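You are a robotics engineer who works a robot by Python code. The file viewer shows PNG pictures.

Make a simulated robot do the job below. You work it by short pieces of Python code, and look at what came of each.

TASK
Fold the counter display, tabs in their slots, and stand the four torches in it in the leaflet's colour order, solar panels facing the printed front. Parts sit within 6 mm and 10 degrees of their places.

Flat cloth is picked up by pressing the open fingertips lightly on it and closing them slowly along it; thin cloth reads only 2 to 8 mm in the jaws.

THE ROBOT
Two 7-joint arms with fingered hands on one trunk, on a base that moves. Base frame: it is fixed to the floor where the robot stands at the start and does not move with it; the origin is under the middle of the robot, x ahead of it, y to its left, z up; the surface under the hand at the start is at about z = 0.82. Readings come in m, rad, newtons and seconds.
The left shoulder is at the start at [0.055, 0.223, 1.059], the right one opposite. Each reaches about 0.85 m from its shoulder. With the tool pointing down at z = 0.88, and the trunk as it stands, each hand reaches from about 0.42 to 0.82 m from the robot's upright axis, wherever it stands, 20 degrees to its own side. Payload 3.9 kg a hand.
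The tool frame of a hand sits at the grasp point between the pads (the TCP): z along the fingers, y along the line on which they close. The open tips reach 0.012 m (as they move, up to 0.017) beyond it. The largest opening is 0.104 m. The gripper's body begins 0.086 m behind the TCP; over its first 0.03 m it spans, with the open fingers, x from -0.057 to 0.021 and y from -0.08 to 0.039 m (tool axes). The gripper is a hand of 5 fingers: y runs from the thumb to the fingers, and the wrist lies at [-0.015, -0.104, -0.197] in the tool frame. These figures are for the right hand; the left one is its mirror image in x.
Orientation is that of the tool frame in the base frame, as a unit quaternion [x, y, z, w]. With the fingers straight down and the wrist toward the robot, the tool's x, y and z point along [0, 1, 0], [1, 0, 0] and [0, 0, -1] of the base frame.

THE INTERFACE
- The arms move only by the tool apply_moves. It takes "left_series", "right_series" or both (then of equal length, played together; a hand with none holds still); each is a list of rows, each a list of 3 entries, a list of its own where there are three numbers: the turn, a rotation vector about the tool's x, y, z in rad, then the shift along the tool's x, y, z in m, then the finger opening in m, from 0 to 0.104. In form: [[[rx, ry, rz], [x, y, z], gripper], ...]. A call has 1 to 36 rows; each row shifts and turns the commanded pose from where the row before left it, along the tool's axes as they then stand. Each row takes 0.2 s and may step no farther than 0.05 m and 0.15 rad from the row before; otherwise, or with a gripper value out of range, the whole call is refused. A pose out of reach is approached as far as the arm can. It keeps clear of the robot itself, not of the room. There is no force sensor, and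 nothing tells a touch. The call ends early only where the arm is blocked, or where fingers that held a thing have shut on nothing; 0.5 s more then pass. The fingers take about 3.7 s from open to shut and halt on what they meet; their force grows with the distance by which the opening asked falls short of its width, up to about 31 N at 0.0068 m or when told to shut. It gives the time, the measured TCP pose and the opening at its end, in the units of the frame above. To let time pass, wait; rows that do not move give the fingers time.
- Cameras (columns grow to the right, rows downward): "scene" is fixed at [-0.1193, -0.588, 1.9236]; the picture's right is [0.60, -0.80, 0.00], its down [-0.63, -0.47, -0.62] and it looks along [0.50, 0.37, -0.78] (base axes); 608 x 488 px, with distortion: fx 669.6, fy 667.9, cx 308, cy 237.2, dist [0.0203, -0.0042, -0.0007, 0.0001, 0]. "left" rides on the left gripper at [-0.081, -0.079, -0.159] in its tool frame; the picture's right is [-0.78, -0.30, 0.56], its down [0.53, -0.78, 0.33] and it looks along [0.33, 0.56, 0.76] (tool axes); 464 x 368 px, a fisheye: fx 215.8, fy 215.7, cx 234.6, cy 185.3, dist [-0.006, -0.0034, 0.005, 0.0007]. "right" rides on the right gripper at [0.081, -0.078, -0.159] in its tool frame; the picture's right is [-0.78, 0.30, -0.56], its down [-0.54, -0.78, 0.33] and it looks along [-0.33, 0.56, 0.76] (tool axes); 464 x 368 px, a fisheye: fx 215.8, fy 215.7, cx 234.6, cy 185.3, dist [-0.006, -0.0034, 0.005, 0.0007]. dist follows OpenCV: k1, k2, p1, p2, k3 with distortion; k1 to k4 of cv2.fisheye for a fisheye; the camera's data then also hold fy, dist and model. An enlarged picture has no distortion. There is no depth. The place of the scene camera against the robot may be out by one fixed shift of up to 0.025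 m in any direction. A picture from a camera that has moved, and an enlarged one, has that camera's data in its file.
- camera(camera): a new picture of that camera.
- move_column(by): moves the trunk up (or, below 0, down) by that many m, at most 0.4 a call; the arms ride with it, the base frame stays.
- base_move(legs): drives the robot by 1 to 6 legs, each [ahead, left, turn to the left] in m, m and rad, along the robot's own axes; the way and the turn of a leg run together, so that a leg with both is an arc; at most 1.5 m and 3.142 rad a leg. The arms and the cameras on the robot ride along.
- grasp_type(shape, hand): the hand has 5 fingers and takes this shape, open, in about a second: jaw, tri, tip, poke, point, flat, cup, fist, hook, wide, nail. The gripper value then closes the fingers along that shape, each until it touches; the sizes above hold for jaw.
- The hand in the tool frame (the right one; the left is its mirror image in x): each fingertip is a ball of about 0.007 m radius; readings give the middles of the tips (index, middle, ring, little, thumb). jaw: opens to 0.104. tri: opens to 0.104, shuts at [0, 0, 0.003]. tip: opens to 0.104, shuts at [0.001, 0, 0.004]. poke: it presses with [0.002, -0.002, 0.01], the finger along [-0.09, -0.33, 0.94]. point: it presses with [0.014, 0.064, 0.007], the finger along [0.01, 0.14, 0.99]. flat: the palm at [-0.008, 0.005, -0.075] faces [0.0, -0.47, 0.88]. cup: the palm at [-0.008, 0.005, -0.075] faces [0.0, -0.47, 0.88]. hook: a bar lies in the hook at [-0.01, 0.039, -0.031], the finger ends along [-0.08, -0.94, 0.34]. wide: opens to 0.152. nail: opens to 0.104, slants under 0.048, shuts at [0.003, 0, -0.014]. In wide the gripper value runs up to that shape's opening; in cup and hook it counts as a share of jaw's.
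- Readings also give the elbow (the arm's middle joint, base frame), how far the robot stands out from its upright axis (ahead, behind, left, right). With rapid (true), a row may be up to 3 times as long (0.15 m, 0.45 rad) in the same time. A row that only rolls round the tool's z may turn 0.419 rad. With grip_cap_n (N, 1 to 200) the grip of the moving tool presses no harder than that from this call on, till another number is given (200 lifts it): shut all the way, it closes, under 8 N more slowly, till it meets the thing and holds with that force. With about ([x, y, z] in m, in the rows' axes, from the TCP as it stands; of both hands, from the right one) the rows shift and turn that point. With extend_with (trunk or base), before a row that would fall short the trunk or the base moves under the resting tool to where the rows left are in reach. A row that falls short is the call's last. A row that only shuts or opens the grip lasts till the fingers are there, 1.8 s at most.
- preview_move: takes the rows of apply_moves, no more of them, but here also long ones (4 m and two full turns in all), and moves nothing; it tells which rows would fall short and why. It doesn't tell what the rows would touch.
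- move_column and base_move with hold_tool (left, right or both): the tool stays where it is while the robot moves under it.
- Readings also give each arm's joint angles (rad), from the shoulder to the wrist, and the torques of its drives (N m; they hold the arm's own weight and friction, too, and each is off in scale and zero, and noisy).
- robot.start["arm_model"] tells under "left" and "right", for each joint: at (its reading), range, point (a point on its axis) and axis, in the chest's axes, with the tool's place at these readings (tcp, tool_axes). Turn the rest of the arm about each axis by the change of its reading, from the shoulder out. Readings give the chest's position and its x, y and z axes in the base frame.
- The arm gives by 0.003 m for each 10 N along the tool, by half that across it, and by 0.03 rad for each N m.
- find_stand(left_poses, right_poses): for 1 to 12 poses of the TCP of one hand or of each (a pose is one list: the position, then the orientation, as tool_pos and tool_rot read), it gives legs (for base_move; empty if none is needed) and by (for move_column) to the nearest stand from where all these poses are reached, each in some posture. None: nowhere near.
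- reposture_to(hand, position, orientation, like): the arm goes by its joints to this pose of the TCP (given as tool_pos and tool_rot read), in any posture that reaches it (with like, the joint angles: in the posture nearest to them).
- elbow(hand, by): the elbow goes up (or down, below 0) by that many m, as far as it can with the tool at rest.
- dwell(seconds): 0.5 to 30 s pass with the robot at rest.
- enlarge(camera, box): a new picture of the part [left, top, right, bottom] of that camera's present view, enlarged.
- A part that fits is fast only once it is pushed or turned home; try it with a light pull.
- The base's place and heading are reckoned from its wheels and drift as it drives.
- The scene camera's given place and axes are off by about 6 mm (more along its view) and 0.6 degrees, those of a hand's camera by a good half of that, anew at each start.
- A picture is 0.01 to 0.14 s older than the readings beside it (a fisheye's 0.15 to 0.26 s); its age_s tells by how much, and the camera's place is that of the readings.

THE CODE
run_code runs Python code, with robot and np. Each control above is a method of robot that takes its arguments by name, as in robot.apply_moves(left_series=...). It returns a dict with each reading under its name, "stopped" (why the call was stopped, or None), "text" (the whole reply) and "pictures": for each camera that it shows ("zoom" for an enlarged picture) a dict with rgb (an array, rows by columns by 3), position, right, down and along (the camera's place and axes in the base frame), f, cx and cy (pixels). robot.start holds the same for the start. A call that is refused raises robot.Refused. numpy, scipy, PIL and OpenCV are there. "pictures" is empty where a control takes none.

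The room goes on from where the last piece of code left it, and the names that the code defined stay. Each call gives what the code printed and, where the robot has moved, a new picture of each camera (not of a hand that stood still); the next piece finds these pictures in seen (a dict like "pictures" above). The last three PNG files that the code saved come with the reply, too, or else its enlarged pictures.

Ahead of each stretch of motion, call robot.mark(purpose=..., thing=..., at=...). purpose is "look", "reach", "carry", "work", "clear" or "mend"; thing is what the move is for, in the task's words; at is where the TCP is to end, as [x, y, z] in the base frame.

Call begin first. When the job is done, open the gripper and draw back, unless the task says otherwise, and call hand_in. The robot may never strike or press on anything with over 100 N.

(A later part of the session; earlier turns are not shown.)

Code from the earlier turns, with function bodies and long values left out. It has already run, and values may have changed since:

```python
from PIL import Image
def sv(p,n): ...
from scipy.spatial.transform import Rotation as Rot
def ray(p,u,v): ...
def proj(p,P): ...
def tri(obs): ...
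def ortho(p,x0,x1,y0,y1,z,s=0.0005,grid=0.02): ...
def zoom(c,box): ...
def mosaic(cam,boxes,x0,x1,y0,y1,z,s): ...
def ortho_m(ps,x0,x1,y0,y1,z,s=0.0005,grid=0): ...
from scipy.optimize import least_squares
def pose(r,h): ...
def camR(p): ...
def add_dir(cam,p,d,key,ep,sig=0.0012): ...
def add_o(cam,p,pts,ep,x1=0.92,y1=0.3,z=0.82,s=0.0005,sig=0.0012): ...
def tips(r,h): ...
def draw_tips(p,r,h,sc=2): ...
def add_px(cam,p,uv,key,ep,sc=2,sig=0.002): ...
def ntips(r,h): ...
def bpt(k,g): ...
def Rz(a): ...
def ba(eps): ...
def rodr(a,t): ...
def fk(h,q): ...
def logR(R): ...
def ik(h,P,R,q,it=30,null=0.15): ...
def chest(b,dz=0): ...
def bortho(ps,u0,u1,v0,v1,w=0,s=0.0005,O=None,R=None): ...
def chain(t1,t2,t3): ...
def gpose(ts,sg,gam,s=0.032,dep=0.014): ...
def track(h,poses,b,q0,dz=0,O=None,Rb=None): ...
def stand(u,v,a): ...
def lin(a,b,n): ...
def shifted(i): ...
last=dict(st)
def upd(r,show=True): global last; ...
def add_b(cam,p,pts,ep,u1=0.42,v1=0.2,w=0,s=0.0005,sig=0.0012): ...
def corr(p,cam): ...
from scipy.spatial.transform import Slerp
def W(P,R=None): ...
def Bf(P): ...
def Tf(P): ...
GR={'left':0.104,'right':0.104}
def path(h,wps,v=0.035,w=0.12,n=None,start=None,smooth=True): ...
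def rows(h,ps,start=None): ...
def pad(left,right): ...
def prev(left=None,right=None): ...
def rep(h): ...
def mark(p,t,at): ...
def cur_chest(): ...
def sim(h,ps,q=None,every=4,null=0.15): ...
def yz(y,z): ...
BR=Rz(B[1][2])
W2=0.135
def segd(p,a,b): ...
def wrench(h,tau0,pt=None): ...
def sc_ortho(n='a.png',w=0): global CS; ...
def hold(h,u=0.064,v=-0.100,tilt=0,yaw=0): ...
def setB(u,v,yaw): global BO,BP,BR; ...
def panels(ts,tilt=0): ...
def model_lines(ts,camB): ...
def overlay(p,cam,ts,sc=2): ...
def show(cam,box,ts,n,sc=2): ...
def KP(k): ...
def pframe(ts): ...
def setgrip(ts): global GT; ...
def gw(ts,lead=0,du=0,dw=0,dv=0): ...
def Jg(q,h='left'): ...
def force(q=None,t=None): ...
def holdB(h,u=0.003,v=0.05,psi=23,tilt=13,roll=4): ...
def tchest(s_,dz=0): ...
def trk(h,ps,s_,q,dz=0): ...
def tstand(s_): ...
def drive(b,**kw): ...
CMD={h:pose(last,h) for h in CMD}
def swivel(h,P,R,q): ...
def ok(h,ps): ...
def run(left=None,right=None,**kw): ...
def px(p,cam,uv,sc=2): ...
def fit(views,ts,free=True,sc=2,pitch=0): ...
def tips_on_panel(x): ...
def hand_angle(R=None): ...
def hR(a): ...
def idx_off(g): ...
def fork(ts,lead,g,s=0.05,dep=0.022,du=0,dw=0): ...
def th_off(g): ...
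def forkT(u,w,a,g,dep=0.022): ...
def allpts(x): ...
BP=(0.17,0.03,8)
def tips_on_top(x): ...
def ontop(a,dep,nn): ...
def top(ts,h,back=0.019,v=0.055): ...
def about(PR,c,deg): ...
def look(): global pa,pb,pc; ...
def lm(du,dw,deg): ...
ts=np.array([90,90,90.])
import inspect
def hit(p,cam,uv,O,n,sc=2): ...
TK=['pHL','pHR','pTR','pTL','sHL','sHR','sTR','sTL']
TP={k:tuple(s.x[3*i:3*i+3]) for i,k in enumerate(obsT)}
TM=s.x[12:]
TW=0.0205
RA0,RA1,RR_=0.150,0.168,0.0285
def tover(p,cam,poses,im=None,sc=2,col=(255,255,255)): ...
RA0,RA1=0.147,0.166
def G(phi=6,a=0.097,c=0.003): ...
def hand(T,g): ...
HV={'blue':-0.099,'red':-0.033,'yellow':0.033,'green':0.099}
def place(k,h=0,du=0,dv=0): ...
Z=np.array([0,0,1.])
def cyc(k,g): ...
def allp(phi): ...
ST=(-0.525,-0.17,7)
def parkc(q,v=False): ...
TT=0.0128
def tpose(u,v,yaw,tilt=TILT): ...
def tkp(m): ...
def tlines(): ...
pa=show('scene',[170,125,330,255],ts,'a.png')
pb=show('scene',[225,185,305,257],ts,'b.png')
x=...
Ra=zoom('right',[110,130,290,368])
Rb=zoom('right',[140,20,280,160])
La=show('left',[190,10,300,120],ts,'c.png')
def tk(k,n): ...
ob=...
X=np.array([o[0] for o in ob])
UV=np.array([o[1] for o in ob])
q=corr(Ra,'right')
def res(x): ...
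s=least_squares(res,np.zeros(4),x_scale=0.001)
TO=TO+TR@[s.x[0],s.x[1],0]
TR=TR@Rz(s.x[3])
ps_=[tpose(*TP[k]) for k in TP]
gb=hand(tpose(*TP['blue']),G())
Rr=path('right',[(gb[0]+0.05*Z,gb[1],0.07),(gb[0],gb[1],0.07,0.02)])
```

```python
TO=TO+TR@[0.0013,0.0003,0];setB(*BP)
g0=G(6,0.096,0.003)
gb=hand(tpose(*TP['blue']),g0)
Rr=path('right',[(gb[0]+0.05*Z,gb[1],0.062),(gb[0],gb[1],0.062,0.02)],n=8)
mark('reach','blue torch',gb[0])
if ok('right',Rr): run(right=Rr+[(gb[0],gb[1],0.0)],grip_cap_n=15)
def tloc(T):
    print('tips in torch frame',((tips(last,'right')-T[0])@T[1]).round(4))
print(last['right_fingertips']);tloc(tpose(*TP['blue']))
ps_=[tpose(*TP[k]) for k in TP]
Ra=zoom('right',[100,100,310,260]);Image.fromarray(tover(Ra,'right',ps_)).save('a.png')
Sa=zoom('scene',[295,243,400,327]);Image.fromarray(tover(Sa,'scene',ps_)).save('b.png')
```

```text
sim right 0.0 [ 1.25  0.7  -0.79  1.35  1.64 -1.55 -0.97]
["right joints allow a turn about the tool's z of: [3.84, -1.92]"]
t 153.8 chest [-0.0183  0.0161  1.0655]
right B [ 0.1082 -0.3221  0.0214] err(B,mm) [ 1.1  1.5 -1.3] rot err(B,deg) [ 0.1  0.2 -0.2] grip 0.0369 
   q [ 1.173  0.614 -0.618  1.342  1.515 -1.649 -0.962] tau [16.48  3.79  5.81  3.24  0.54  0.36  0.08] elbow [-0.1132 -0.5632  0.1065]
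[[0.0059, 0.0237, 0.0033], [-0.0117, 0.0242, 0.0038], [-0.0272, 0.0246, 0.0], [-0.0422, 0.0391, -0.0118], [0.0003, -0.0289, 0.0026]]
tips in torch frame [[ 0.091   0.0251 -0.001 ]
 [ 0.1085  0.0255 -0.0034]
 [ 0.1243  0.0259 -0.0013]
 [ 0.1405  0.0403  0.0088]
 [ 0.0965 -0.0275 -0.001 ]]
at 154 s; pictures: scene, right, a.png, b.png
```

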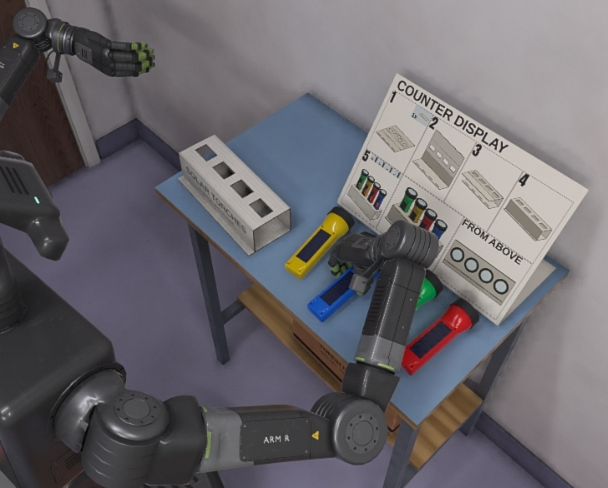

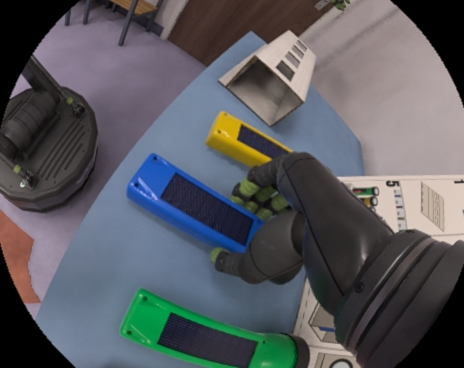

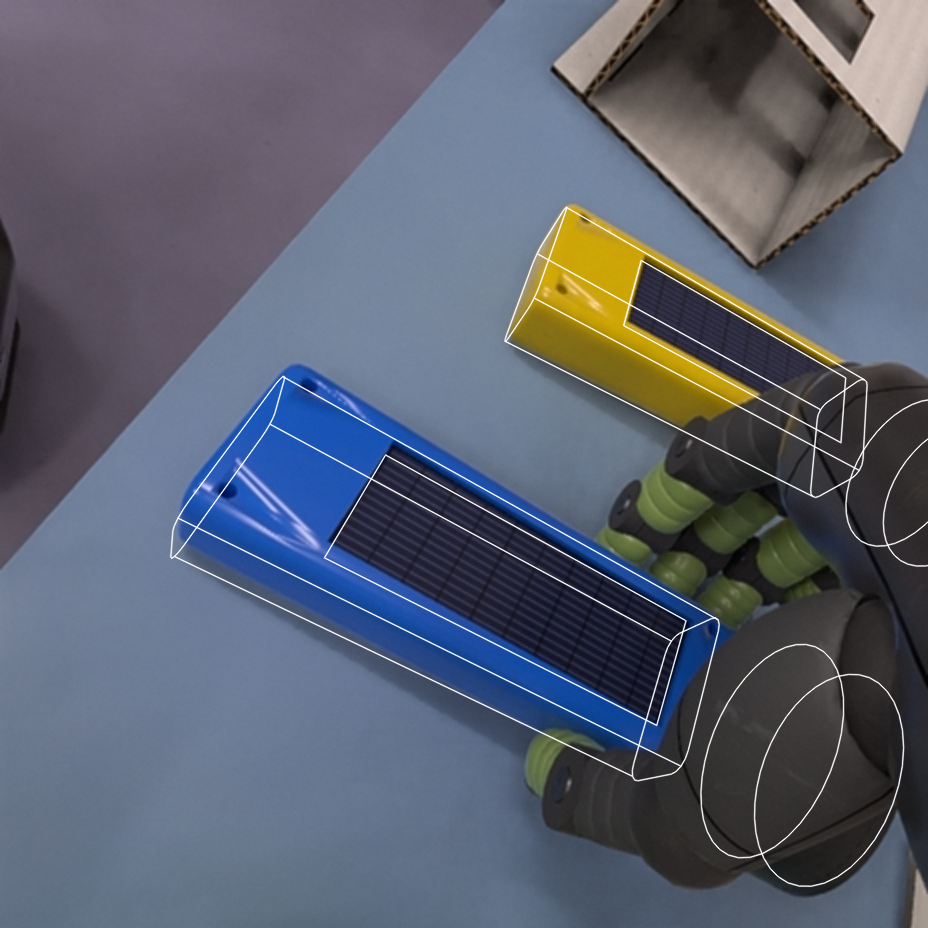

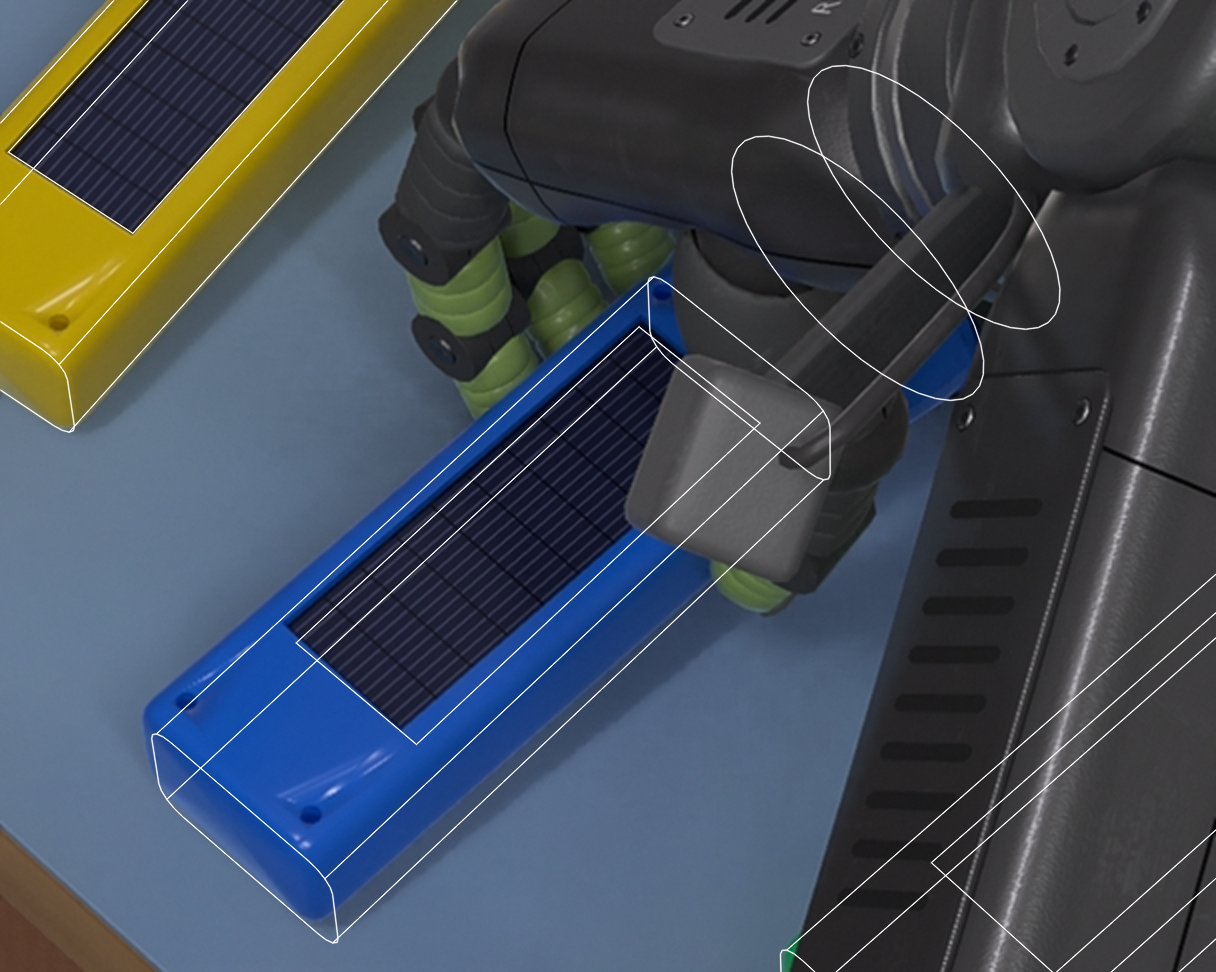

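```python
def tfit(views,T0,wr=0.02):
    K=tkp(TM)
    def res(x):
        R=T0[1]@Rot.from_rotvec(np.radians(x[3:])).as_matrix();O=T0[0]+T0[1]@(x[:3]/1000+[0.1,0,0])-R@[0.1,0,0];out=[]
        for p,cam,pts in views:
            q=corr(p,cam)
            for k,uv in pts.items():
                X=O+R@K[TK.index(k)];out+=list(((proj(q,X)[0]+.5)*2-.5-uv)/2*((X-q['position'])@q['along'])/q['f']*1000)
        res.T=(O,R);return np.r_[out,wr*x]
    s=least_squares(res,np.zeros(6));res(s.x);print('tfit',s.x.round(2),'rms',np.sqrt(np.mean(s.fun**2)).round(2));return res.T
def grip_of(T):
    P,R=pose(last,'right');return T[1].T@(P-T[0]),T[1].T@R
def torch_of(H,g): R=H[1]@g[1].T;return H[0]-R@g[0],R
T=tfit([(Ra,'right',{'pTL':(392,443),'pTR':(332,541),'pHL':(688,620),'pHR':(658,722)}),(Sa,'scene',{'pTL':(286,626),'pTR':(403,728),'pHL':(641,323)})],tpose(*TP['blue']))
g=grip_of(T);print(g)
state={k:'table' for k in TP};state['blue']='hand'
tpts=np.array([[a,b,c] for a in(0,0.03,0.06,0.09,0.118) for b in(-TW,0,TW) for c in(-TT,TT)]+[[a,RR_*np.cos(t),RR_*np.sin(t)] for a in(RA0,RA1+.002) for t in np.arange(8)*np.pi/4])
hpts=np.array([[x,y,z] for x in(-0.055,-0.02,0.015) for (y,z) in((0.045,0.01),(0.06,-0.03),(0.045,-0.07),(-0.055,-0.07),(-0.05,-0.12))]+[[0,-0.045,0.01],[0,-0.055,-0.03],[0.024,-0.03,-0.08],[0.1,-0.078,-0.159],[0.035,-0.104,-0.197],[-0.065,-0.104,-0.197]])
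def sdbox(X,lo,hi):
    d=np.maximum(np.array(lo)-X,X-np.array(hi));return np.linalg.norm(np.maximum(d,0),axis=1)+np.minimum(d.max(1),0)
def sdtorch(X,T):
    L=(X-T[0])@T[1];r=np.hypot(L[:,1],L[:,2])-np.interp(L[:,0],[0.118,0.147],[0.021,RR_]);a=np.maximum(0.118-L[:,0],L[:,0]-0.168)
    return np.minimum(sdbox(L,[0,-TW,-TT],[0.118,TW,TT]),np.hypot(np.maximum(r,0),np.maximum(a,0))+np.minimum(np.maximum(r,a),0))
def clear(ps,g=None):
    for i,H in enumerate(ps):
        o={}
        for nm,X in(('hand',H[0]+hpts@H[1].T),)+((('torch',(lambda T:T[0]+tpts@T[1].T)(torch_of(H,g))),) if g else()):
            t=Tf(X);d={'table':sdbox(t,[-0.064,-0.61,-0.04],[0.4,0.158,-0.003]).min(),'box':sdbox(Bf(X),[0.014,-W2,0],[0.108,W2,0.07]).min(),
               'leaf':np.maximum((0.185+0.3*t[:,2]-t[:,0])*0.95,t[:,1]+0.153).min()}
            for k,s_ in state.items():
                if s_!='hand':d[k]=sdtorch(X,tpose(*TP[k]) if s_=='table' else place(k)).min()
            o[nm]=[(k,int(round(v*1000))) for k,v in sorted(d.items(),key=lambda a:a[1])[:3]]
        print(i,Tf(H[0]).round(3),o)
def carry(k,g,h=0.09,mid=None,n=None):
    c=CMD['right'];H=hand(place(k,h),g);sl=Slerp([0,1],Rot.from_matrix([c[1],H[1]]))
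    P0=c[0];P3=H[0];P1=P0+TR@[-0.03,0,0.13];P2=P3+TR@(mid if mid is not None else [-0.02,-0.06,0.03])
    s=np.linspace(0,1,41)[1:];w=[]
    for t in s:
        r=np.clip((t-0.04)/0.92,0,1);r=0.5*r+0.5*(3*r*r-2*r**3)
        w.append(((1-t)**3*P0+3*t*(1-t)**2*P1+3*t*t*(1-t)*P2+t**3*P3,sl(r).as_matrix(),None,0.022 if t<0.1 else 0.04))
    return path('right',w,w=0.125,n=n)
Rr=carry('blue',g);clear(Rr,g);sim('right',Rr,null=0.03)
```

```text
tfit [-0.33 -0.25  1.37 -2.35  1.03 -1.62] rms 0.12
(array([0.0974, 0.0015, 0.0002]), array([[-0.9955, -0.0253, -0.0911],
       [-0.029 ,  0.9988,  0.0398],
       [ 0.09  ,  0.0423, -0.995 ]]))
0 [ 0.049 -0.325  0.032] {'hand': [('table', 25), ('green', 36), ('yellow', 39)], 'torch': [('table', 11), ('green', 52), ('yellow', 61)]}
1 [ 0.044 -0.322  0.053] {'hand': [('yellow', 40), ('green', 42), ('table', 45)], 'torch': [('table', 29), ('yellow', 60), ('green', 61)]}
2 [ 0.037 -0.311  0.085] {'hand': [('yellow', 53), ('green', 69), ('table', 75)], 'torch': [('table', 51), ('yellow', 60), ('green', 82)]}
3 [ 0.032 -0.297  0.108] {'hand': [('yellow', 69), ('green', 96), ('table', 97)], 'torch': [('yellow', 62), ('table', 64), ('green', 102)]}
4 [ 0.027 -0.282  0.126] {'hand': [('yellow', 85), ('box', 112), ('table', 114)], 'torch': [('yellow', 66), ('table', 72), ('leaf', 116)]}
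5 [ 0.024 -0.266  0.142] {'hand': [('yellow', 99), ('box', 104), ('table', 128)], 'torch': [('yellow', 67), ('table', 78), ('box', 120)]}
6 [ 0.022 -0.25   0.154] {'hand': [('box', 98), ('yellow', 111), ('table', 139)], 'torch': [('yellow', 66), ('table', 83), ('box', 103)]}
7 [ 0.02  -0.232  0.165] {'hand': [('box', 94), ('yellow', 121), ('table', 150)], 'torch': [('yellow', 66), ('box', 86), ('table', 87)]}
8 [ 0.018 -0.214  0.175] {'hand': [('box', 93), ('yellow', 133), ('table', 158)], 'torch': [('yellow', 67), ('box', 68), ('table', 90)]}
9 [ 0.017 -0.196  0.182] {'hand': [('box', 95), ('yellow', 145), ('table', 166)], 'torch': [('box', 51), ('yellow', 69), ('table', 93)]}
10 [ 0.017 -0.177  0.188] {'hand': [('box', 99), ('yellow', 157), ('table', 172)], 'torch': [('box', 35), ('yellow', 71), ('table', 96)]}
11 [ 0.017 -0.156  0.193] {'hand': [('box', 104), ('yellow', 163), ('table', 177)], 'torch': [('box', 26), ('yellow', 75), ('table', 98)]}
12 [ 0.018 -0.135  0.195] {'hand': [('box', 106), ('yellow', 167), ('table', 171)], 'torch': [('box', 26), ('yellow', 83), ('table', 99)]}
13 [ 0.022 -0.11   0.192] {'hand': [('box', 105), ('table', 146), ('yellow', 168)], 'torch': [('box', 25), ('yellow', 93), ('table', 98)]}
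14 [ 0.026 -0.096  0.187] {'hand': [('box', 100), ('table', 135), ('yellow', 161)], 'torch': [('box', 20), ('table', 93), ('yellow', 100)]}
0 [ 1.19  0.64 -0.63  1.36  1.54 -1.65 -0.95] 0.0 elbow [-0.19 -0.55  0.11] wrist [ 0.07 -0.43  0.23]
4 [ 1.28  0.75 -0.68  1.8   1.44 -1.46 -0.73] 0.0 elbow [-0.2  -0.58  0.15] wrist [-0.03 -0.38  0.32]
8 [ 1.36  0.71 -0.83  2.12  1.   -1.29 -0.54] 0.0 elbow [-0.18 -0.56  0.16] wrist [-0.12 -0.31  0.32]
12 [ 1.32  0.52 -1.06  2.22  0.3  -1.23 -0.44] 0.0 elbow [-0.16 -0.5   0.13] wrist [-0.17 -0.23  0.26]
14 [ 1.27  0.41 -1.15  2.14  0.03 -1.18 -0.44] 0.0 elbow [-0.16 -0.47  0.11] wrist [-0.17 -0.19  0.22]
at 154 s; pictures: none, as the robot has not moved
```

```python
def zat(cam,X,half):
    p=robot.camera(camera=cam)['pictures'][cam];uv=proj(corr(p,cam),X)[0];H_,W_=p['rgb'].shape[:2]
    hx,hy=(half*1.25,half) if cam=='scene' else (half,half)
    cx=np.clip(uv[0],hx,W_-hx);cy=np.clip(uv[1],hy,H_-hy)
    return zoom(cam,[int(cx-hx),int(cy-hy),int(cx+hx),int(cy+hy)])
def tlook(g,a=0.045):
    global Ra,Sa,La
    T=torch_of(pose(last,'right'),g);X=T[0]+T[1]@[a,0,0]
    Ra=zat('right',X,95);Sa=zat('scene',X,42);La=zat('left',X,48);redraw(T);return T
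def redraw(T):
    for p,cam,n in((Ra,'right','a.png'),(Sa,'scene','b.png'),(La,'left','c.png')):
        Image.fromarray(tover(p,cam,[T],overlay(p,cam,ts))).save(n)
    print('tail B',Bf(T[0]).round(4),'rot dev (B,deg)',np.degrees(logR(T[1]@place('blue')[1].T)@BR).round(2))
Rr=carry('blue',g,0.088,n=17)
mark('carry','blue torch',hand(place('blue'),g)[0])
if ok('right',Rr):run(right=Rr)
print(last['right_fingertips']);T=tlook(g)
```

```text
sim right 0.0 [ 1.27  0.41 -1.16  2.14  0.02 -1.18 -0.43]
["right joints allow a turn about the tool's z of: [1.047, -2.967]"]
t 157.8 chest [-0.0196  0.0162  1.0655]
right B [ 0.0618 -0.0953  0.1871] err(B,mm) [1.1 2.1 1.7] rot err(B,deg) [-0.1  0.1  0.1] grip 0.0367 
   q [ 1.141  0.335 -1.016  2.131  0.021 -1.182 -0.606] tau [13.58  0.13  6.71  2.88 -1.06  0.93  0.1 ] elbow [-0.1047 -0.4722  0.0752]
[[0.0059, 0.0237, 0.0033], [-0.0117, 0.0242, 0.0038], [-0.0272, 0.0246, 0.0], [-0.0427, 0.0381, -0.0121], [0.0003, -0.0289, 0.0026]]
tail B [ 0.062  -0.0971  0.0897] rot dev (B,deg) [-0.12  0.06  0.15]
at 158 s; pictures: scene, right, a.png, b.png, c.png
```

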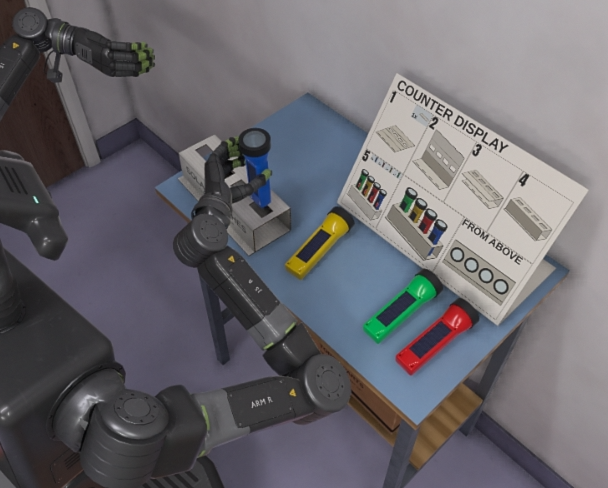

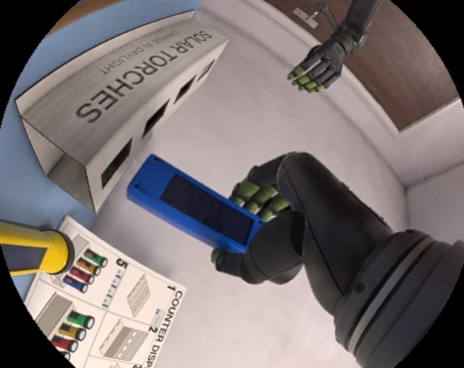

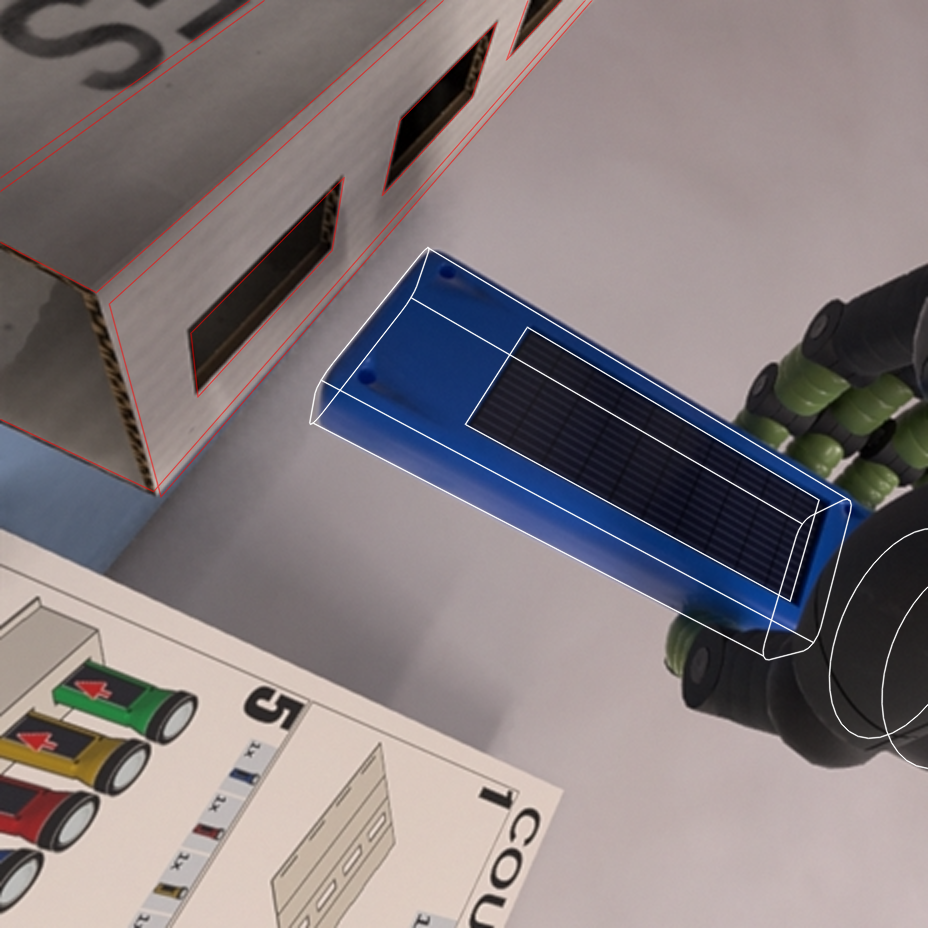

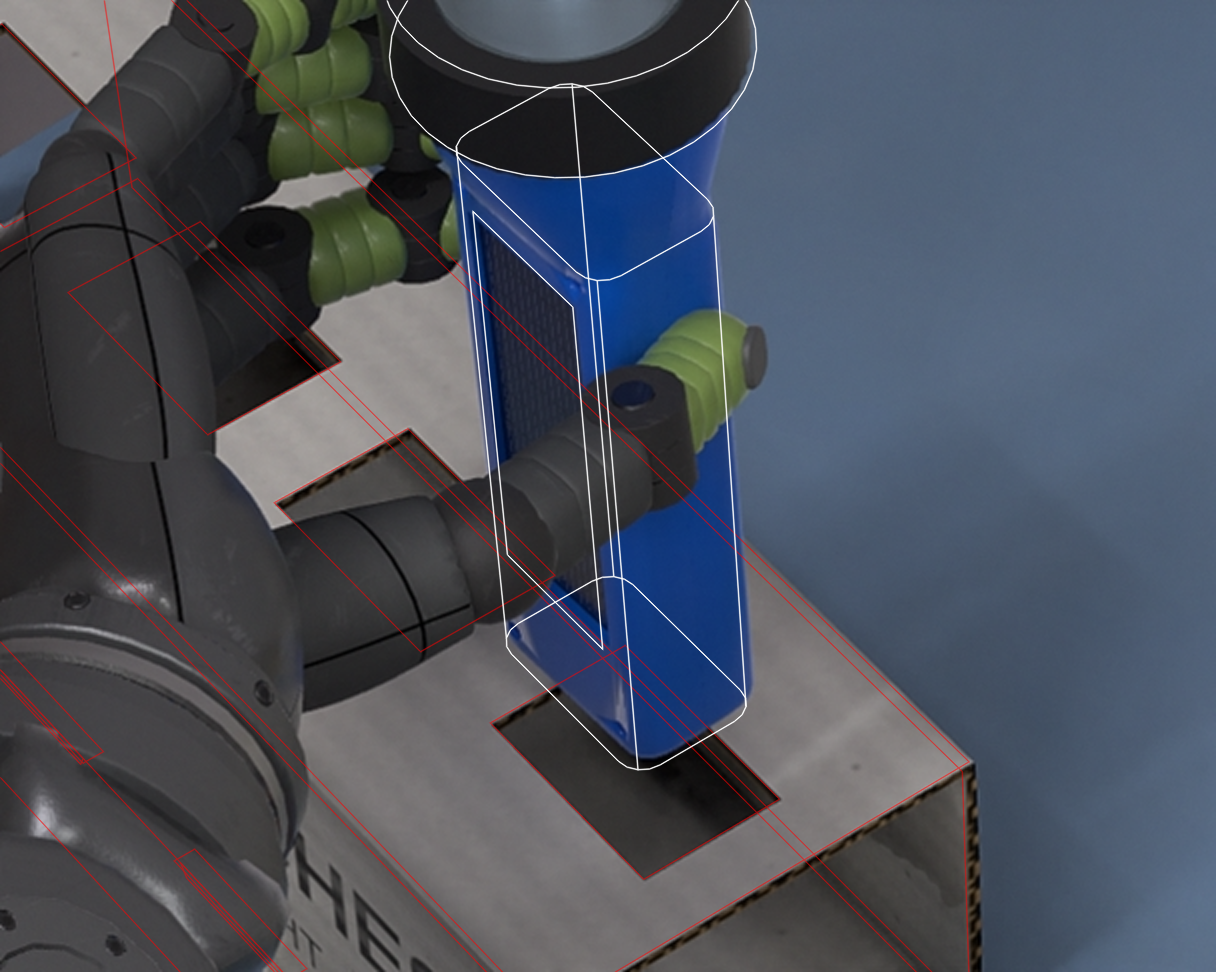

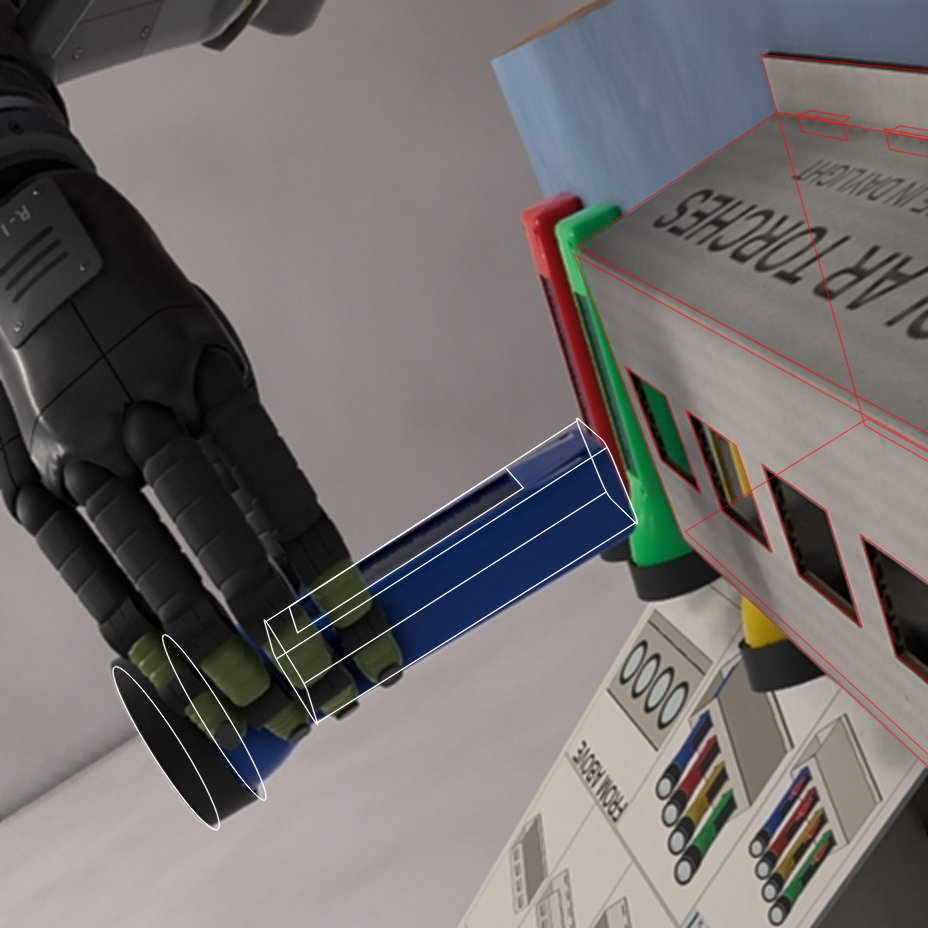

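```python
def terr(k,g,du=0.0004):
    T=torch_of(pose(last,'right'),g);t=Bf(T[0]);a=BR.T@T[1][:,0];m=t+a*max(0,(0.07-t[2]))/a[2]
    return np.array([m[0]-0.061-du,m[1]-HV[k],t[2]])
def insert(k,g,du=0.0004,dv=0,pre=(0,0)):
    H=hand(place(k,0.0745,du+pre[0],dv+pre[1]),g)
    if not run(right=path('right',[H],n=2)):return
    e=terr(k,g,du)-[0,dv,0];print('at mouth',(e*1000).round(1))
    if np.abs(e[:2]).max()>0.0016:return False
    cu,cv=du+pre[0]-0.6*e[0],dv+pre[1]-0.6*e[1]
    w=[(*hand(place(k,0.062,cu,cv),g),None,0.006),(*hand(place(k,0.01,du,dv),g),None,0.016),(*hand(place(k,0.0,du,dv),g),None,0.008)]
    run(right=path('right',w));print('end',(terr(k,g,du)*1000).round(1));return True
insert('blue',g,pre=(0,-0.0005))
print(last['right_fingertips']);T=tlook(g,0.08)
```

```text
["right joints allow a turn about the tool's z of: [1.047, -2.967]"]
t 158.7 chest [-0.0196  0.0162  1.0655]
right B [ 0.0627 -0.0968  0.1724] err(B,mm) [1.5 1.2 0.5] rot err(B,deg) [-0.1  0.1  0.1] grip 0.0365 
   q [ 1.108  0.346 -1.028  2.124 -0.014 -1.152 -0.595] tau [14.3  -0.73  6.35  2.51 -1.12  0.79  0.06] elbow [-0.1102 -0.4745  0.0653]
at mouth [ 1.2  0.6 75. ]
["right joints allow a turn about the tool's z of: [0.873, -2.967]"]
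t 160.8 chest [-0.0196  0.0162  1.0654]
right B [ 0.0614 -0.095   0.0988] err(B,mm) [0.3 2.4 1.4] rot err(B,deg) [-0.1  0.1  0.1] grip 0.0365 
   q [ 0.953  0.379 -1.1    2.075 -0.211 -1.009 -0.517] tau [12.2   0.36  6.42  4.35 -1.15  0.68  0.13] elbow [-0.1369 -0.4928  0.0278]
end [0.2 2.4 1.4]
[[0.0059, 0.0237, 0.0033], [-0.0117, 0.0242, 0.0038], [-0.0272, 0.0246, 0.0], [-0.0421, 0.0362, -0.0115], [-0.0003, -0.0281, 0.0024]]
tail B [ 0.0614 -0.0967  0.0014] rot dev (B,deg) [-0.06  0.14  0.07]
at 161 s; pictures: scene, right, a.png, b.png, c.png
```

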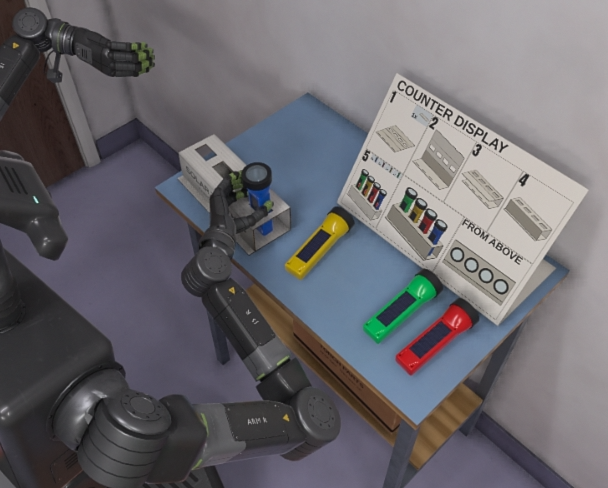

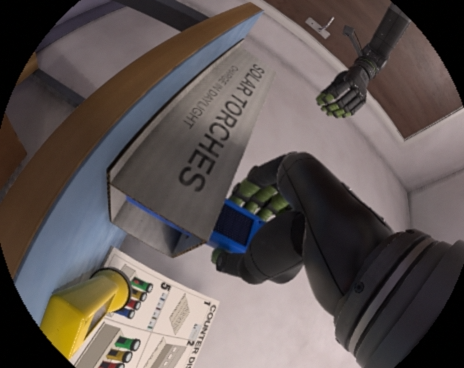

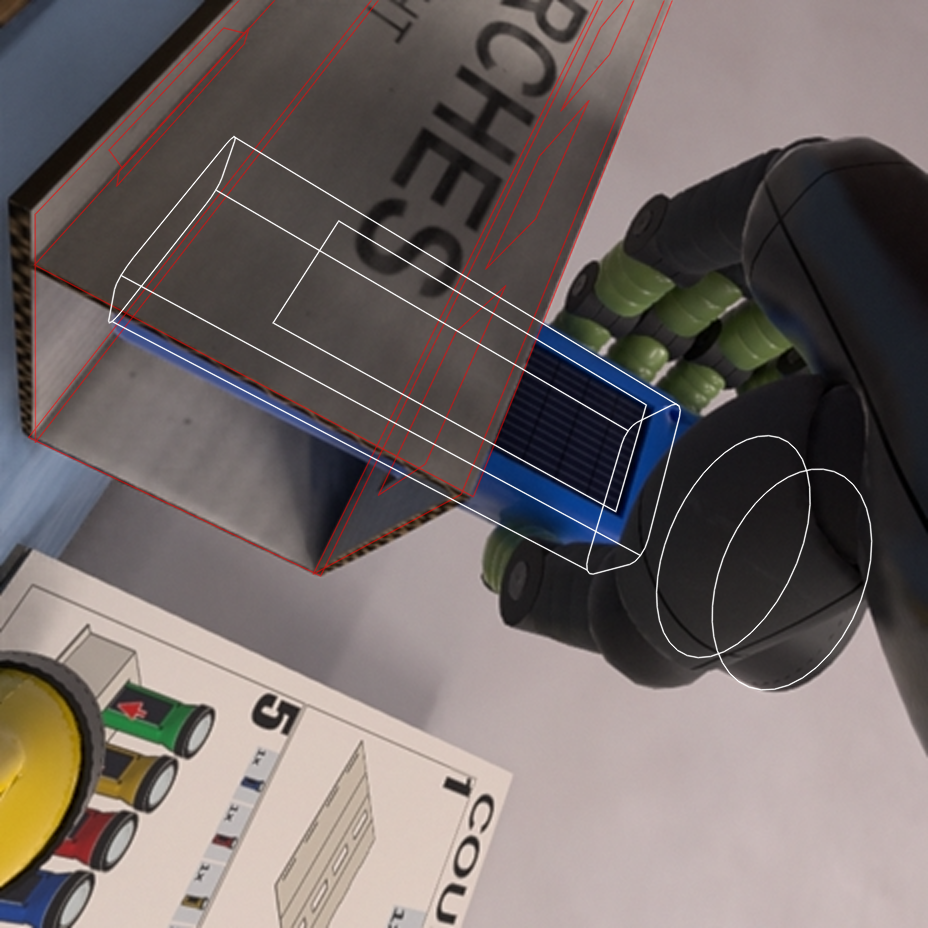

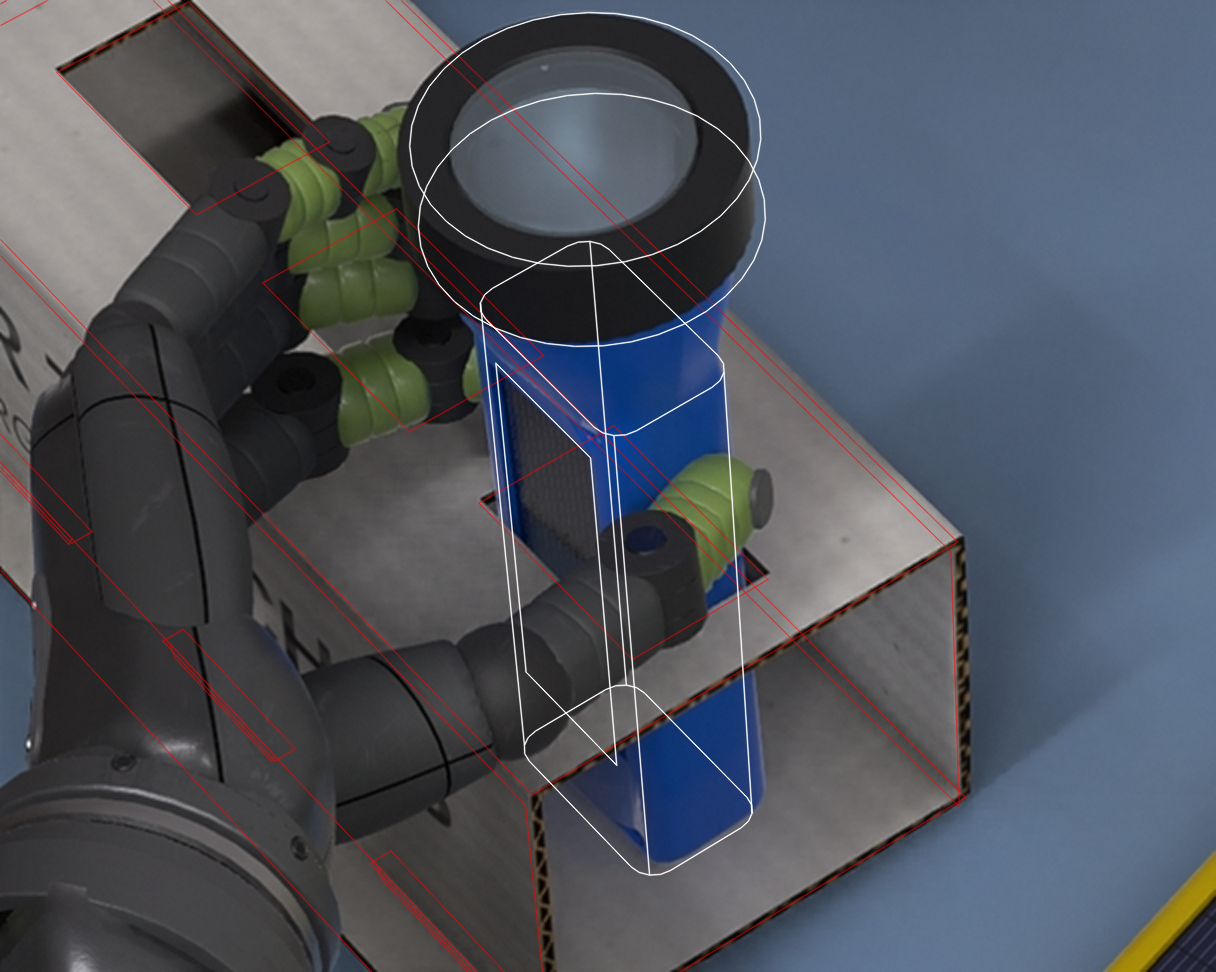

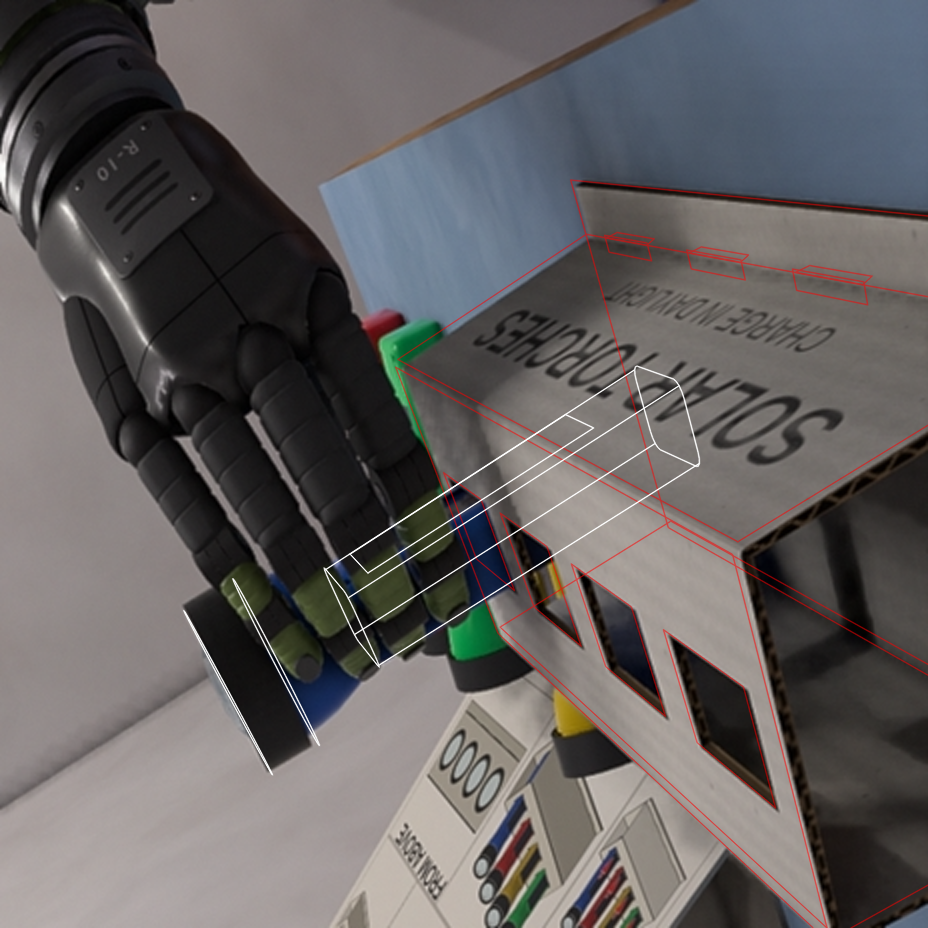

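```python
P,R=pose(last,'right')
def onx(p,cam,uv,x):
    o,d=ray(*px(p,cam,uv));o=R.T@(o-P);d=R.T@d;return o+d*(x-o[0])/d[0]
for x in(-0.012,-0.008,-0.004,0):print('scene disc',onx(Sa,'scene',(646,540),x).round(4),'right disc',onx(Ra,'right',(517,578),x+0.016).round(4))
N=(T[0]-BR@[0,0.066,0],T[1])
Rz_=zoom('right',[195,215,285,305]);Image.fromarray(tover(Rz_,'right',[T,N])).save('a.png');Image.fromarray(tover(Sa,'scene',[T,N])).save('b.png')
for uv in[(483,570),(499,592),(503,623),(560,634),(595,640)]:print(uv,onx(Ra,'right',uv,0).round(4))
```

```text
scene disc [-0.012  -0.0378 -0.0205] right disc [ 0.004  -0.0347 -0.0068]
scene disc [-0.008  -0.0347 -0.018 ] right disc [ 0.008  -0.0367 -0.0146]
scene disc [-0.004  -0.0315 -0.0154] right disc [ 0.012  -0.0388 -0.0223]
scene disc [ 0.     -0.0283 -0.0129] right disc [ 0.016  -0.0409 -0.03  ]
(483, 570) [ 0.     -0.0298  0.0184]
(499, 592) [-0.     -0.0354  0.0068]
(503, 623) [ 0.     -0.0421  0.0004]
(560, 634) [ 0.     -0.0444 -0.0225]
(595, 640) [ 0.     -0.0454 -0.0342]
at 161 s; pictures: a.png, b.png
```

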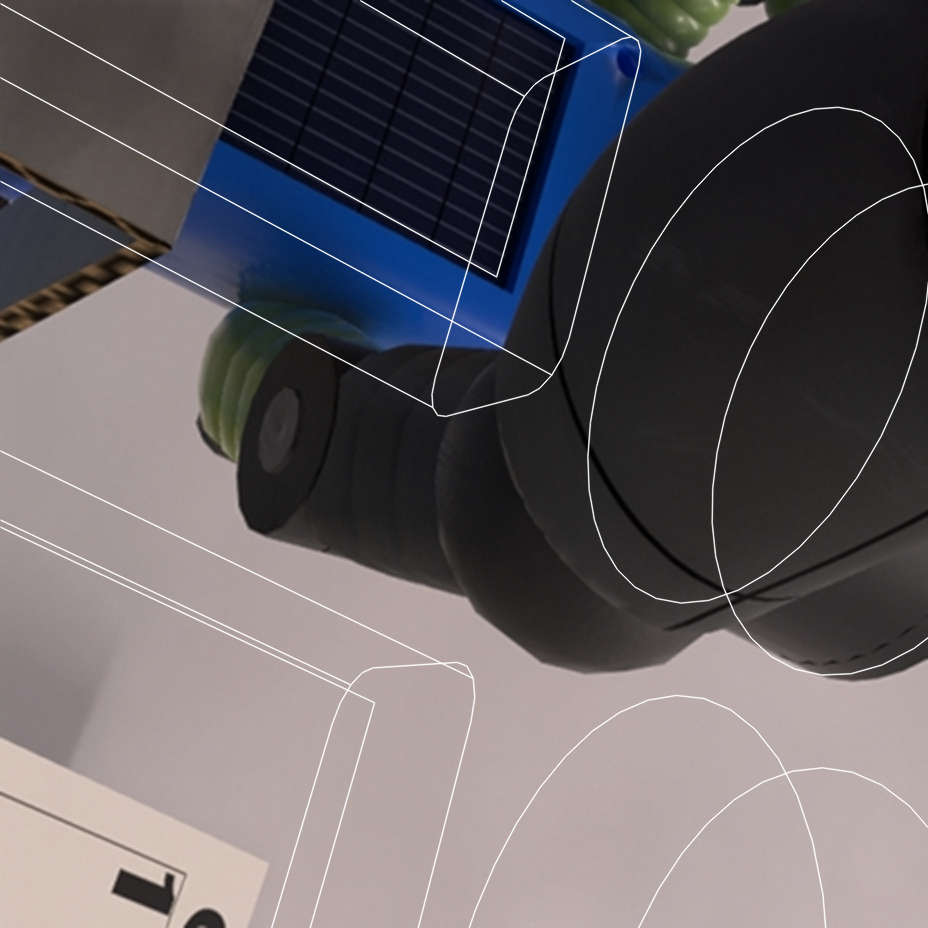

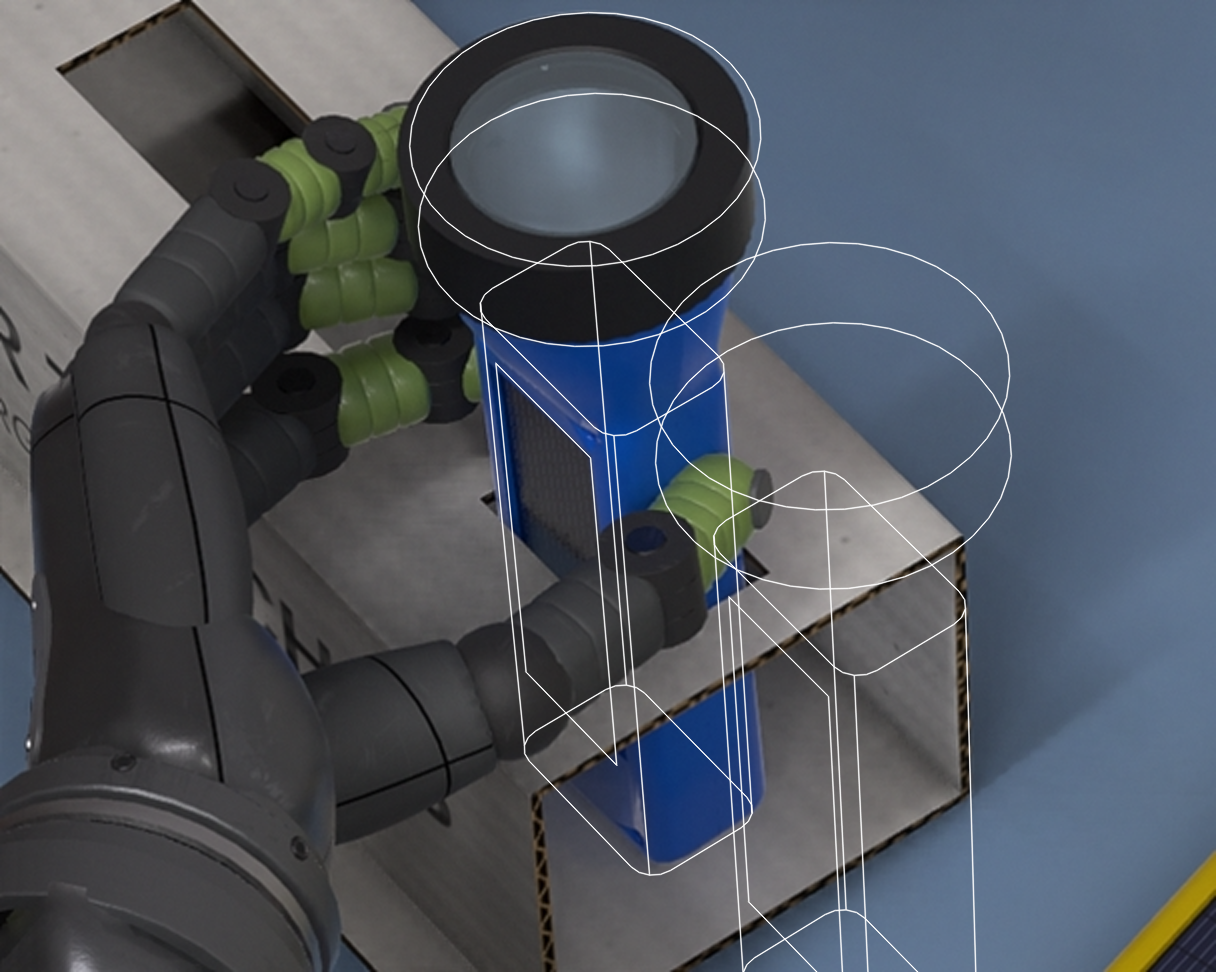

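```python
def bez(A,B,d1,d2,grip=None,r0=0.04,r1=0.96,s0=None,s1=None):
    sl=Slerp([0,1],Rot.from_matrix([A[1],B[1]]));P0=A[0];P3=B[0];P1=P0+TR@d1;P2=P3+TR@d2;w=[]
    for t in np.linspace(0,1,41)[1:]:
        r=np.clip((t-r0)/(r1-r0),0,1);r=0.5*r+0.5*(3*r*r-2*r**3)
        w.append(((1-t)**3*P0+3*t*(1-t)**2*P1+3*t*t*(1-t)*P2+t**3*P3,sl(r).as_matrix(),grip,s0 if (s0 and t<0.1) else s1 if (s1 and t>0.9) else 0.04))
    return w
g0=G(6,0.096,0.007)
def plan_next(k,nxt,g,dn,dv,op):
    D=hand(place(k,dn,0.0004,dv),g);Bk=(D[0]+BR@[-0.045,0,0.004],D[1])
    p1=[(*D,0.0),(*D,op)]+[(a[0],a[1],op) for a in path('right',[(*Bk,op,0.018)],start=D)]
    if nxt is None:return p1,None
    gp=hand(tpose(*TP[nxt]),g0);U_=(gp[0]+0.035*Z,gp[1])
    p2=path('right',bez(Bk,U_,[-0.04,-0.01,0.06],[-0.01,0,0.13],0.062,0.08,0.9)+[(*gp,0.062,0.018)],w=0.125,start=Bk)
    return p1,[(a[0],a[1],0.062) for a in p2]
state['blue']='placed'
p1,p2=plan_next('blue','red',g,-0.003,-0.002,0.054)
clear(p1+p2);sim('right',p1+p2,null=0.03);print(len(p1),len(p2))
```

```text
0 [ 0.026 -0.098  0.094] {'hand': [('box', 7), ('blue', 20), ('table', 80)]}
1 [ 0.026 -0.098  0.094] {'hand': [('box', 7), ('blue', 20), ('table', 80)]}
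2 [ 0.019 -0.097  0.095] {'hand': [('box', 8), ('blue', 18), ('table', 81)]}
3 [ 0.003 -0.096  0.096] {'hand': [('box', 9), ('blue', 19), ('table', 82)]}
4 [-0.012 -0.094  0.098] {'hand': [('box', 11), ('blue', 24), ('table', 84)]}
5 [-0.019 -0.094  0.098] {'hand': [('box', 11), ('blue', 28), ('table', 84)]}
6 [-0.025 -0.102  0.111] {'hand': [('blue', 24), ('box', 25), ('table', 98)]}
7 [-0.025 -0.133  0.127] {'hand': [('blue', 8), ('box', 39), ('yellow', 107)]}
8 [-0.02  -0.164  0.136] {'hand': [('blue', 7), ('box', 48), ('yellow', 111)]}
9 [-0.013 -0.197  0.143] {'hand': [('blue', 30), ('box', 58), ('yellow', 113)]}
10 [-0.005 -0.229  0.147] {'hand': [('blue', 55), ('box', 79), ('yellow', 106)]}
11 [ 0.003 -0.262  0.15 ] {'hand': [('blue', 81), ('box', 105), ('yellow', 107)]}
12 [ 0.013 -0.295  0.151] {'hand': [('yellow', 109), ('blue', 111), ('box', 134)]}
13 [ 0.023 -0.328  0.151] {'hand': [('yellow', 116), ('green', 121), ('table', 137)]}
14 [ 0.033 -0.362  0.149] {'hand': [('green', 113), ('yellow', 130), ('table', 135)]}
15 [ 0.044 -0.395  0.145] {'hand': [('green', 108), ('red', 119), ('leaf', 125)]}
16 [ 0.055 -0.428  0.138] {'hand': [('green', 99), ('red', 101), ('leaf', 109)]}
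17 [ 0.066 -0.46   0.126] {'hand': [('green', 77), ('red', 86), ('leaf', 93)]}
18 [ 0.078 -0.491  0.108] {'hand': [('green', 50), ('red', 66), ('leaf', 75)]}
19 [ 0.087 -0.512  0.078] {'hand': [('green', 30), ('red', 35), ('leaf', 57)]}
20 [ 0.089 -0.514  0.052] {'hand': [('green', 18), ('red', 19), ('table', 45)]}
21 [ 0.089 -0.514  0.034] {'hand': [('green', 15), ('red', 17), ('table', 27)]}
22 [ 0.089 -0.514  0.027] {'hand': [('green', 13), ('red', 17), ('table', 20)]}
0 [ 0.93  0.39 -1.1   2.07 -0.22 -0.99 -0.51] 0.0 elbow [-0.22 -0.47  0.02] wrist [-0.17 -0.19  0.13]
4 [ 0.88  0.36 -1.11  2.18 -0.28 -1.09 -0.54] 0.0 elbow [-0.23 -0.46  0.01] wrist [-0.21 -0.19  0.13]
8 [ 0.99  0.52 -0.88  2.37  0.24 -1.3  -0.57] 0.0 elbow [-0.21 -0.51  0.05] wrist [-0.21 -0.26  0.22]
12 [ 1.15  0.88 -0.59  2.14  1.18 -1.28 -0.68] 0.0 elbow [-0.23 -0.61  0.13] wrist [-0.12 -0.39  0.31]
16 [ 1.32  0.95 -0.63  1.51  1.68 -1.56 -1.02] 0.0 elbow [-0.23 -0.63  0.17] wrist [ 0.01 -0.53  0.33]
20 [ 1.43  0.82 -0.78  0.83  1.69 -1.75 -1.39] 0.0 elbow [-0.2  -0.59  0.18] wrist [ 0.1  -0.62  0.25]
22 [ 1.38  0.82 -0.79  0.83  1.69 -1.71 -1.42] 0.0 elbow [-0.2  -0.59  0.17] wrist [ 0.1  -0.62  0.22]
6 17
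at 161 s; pictures: none, as the robot has not moved
```

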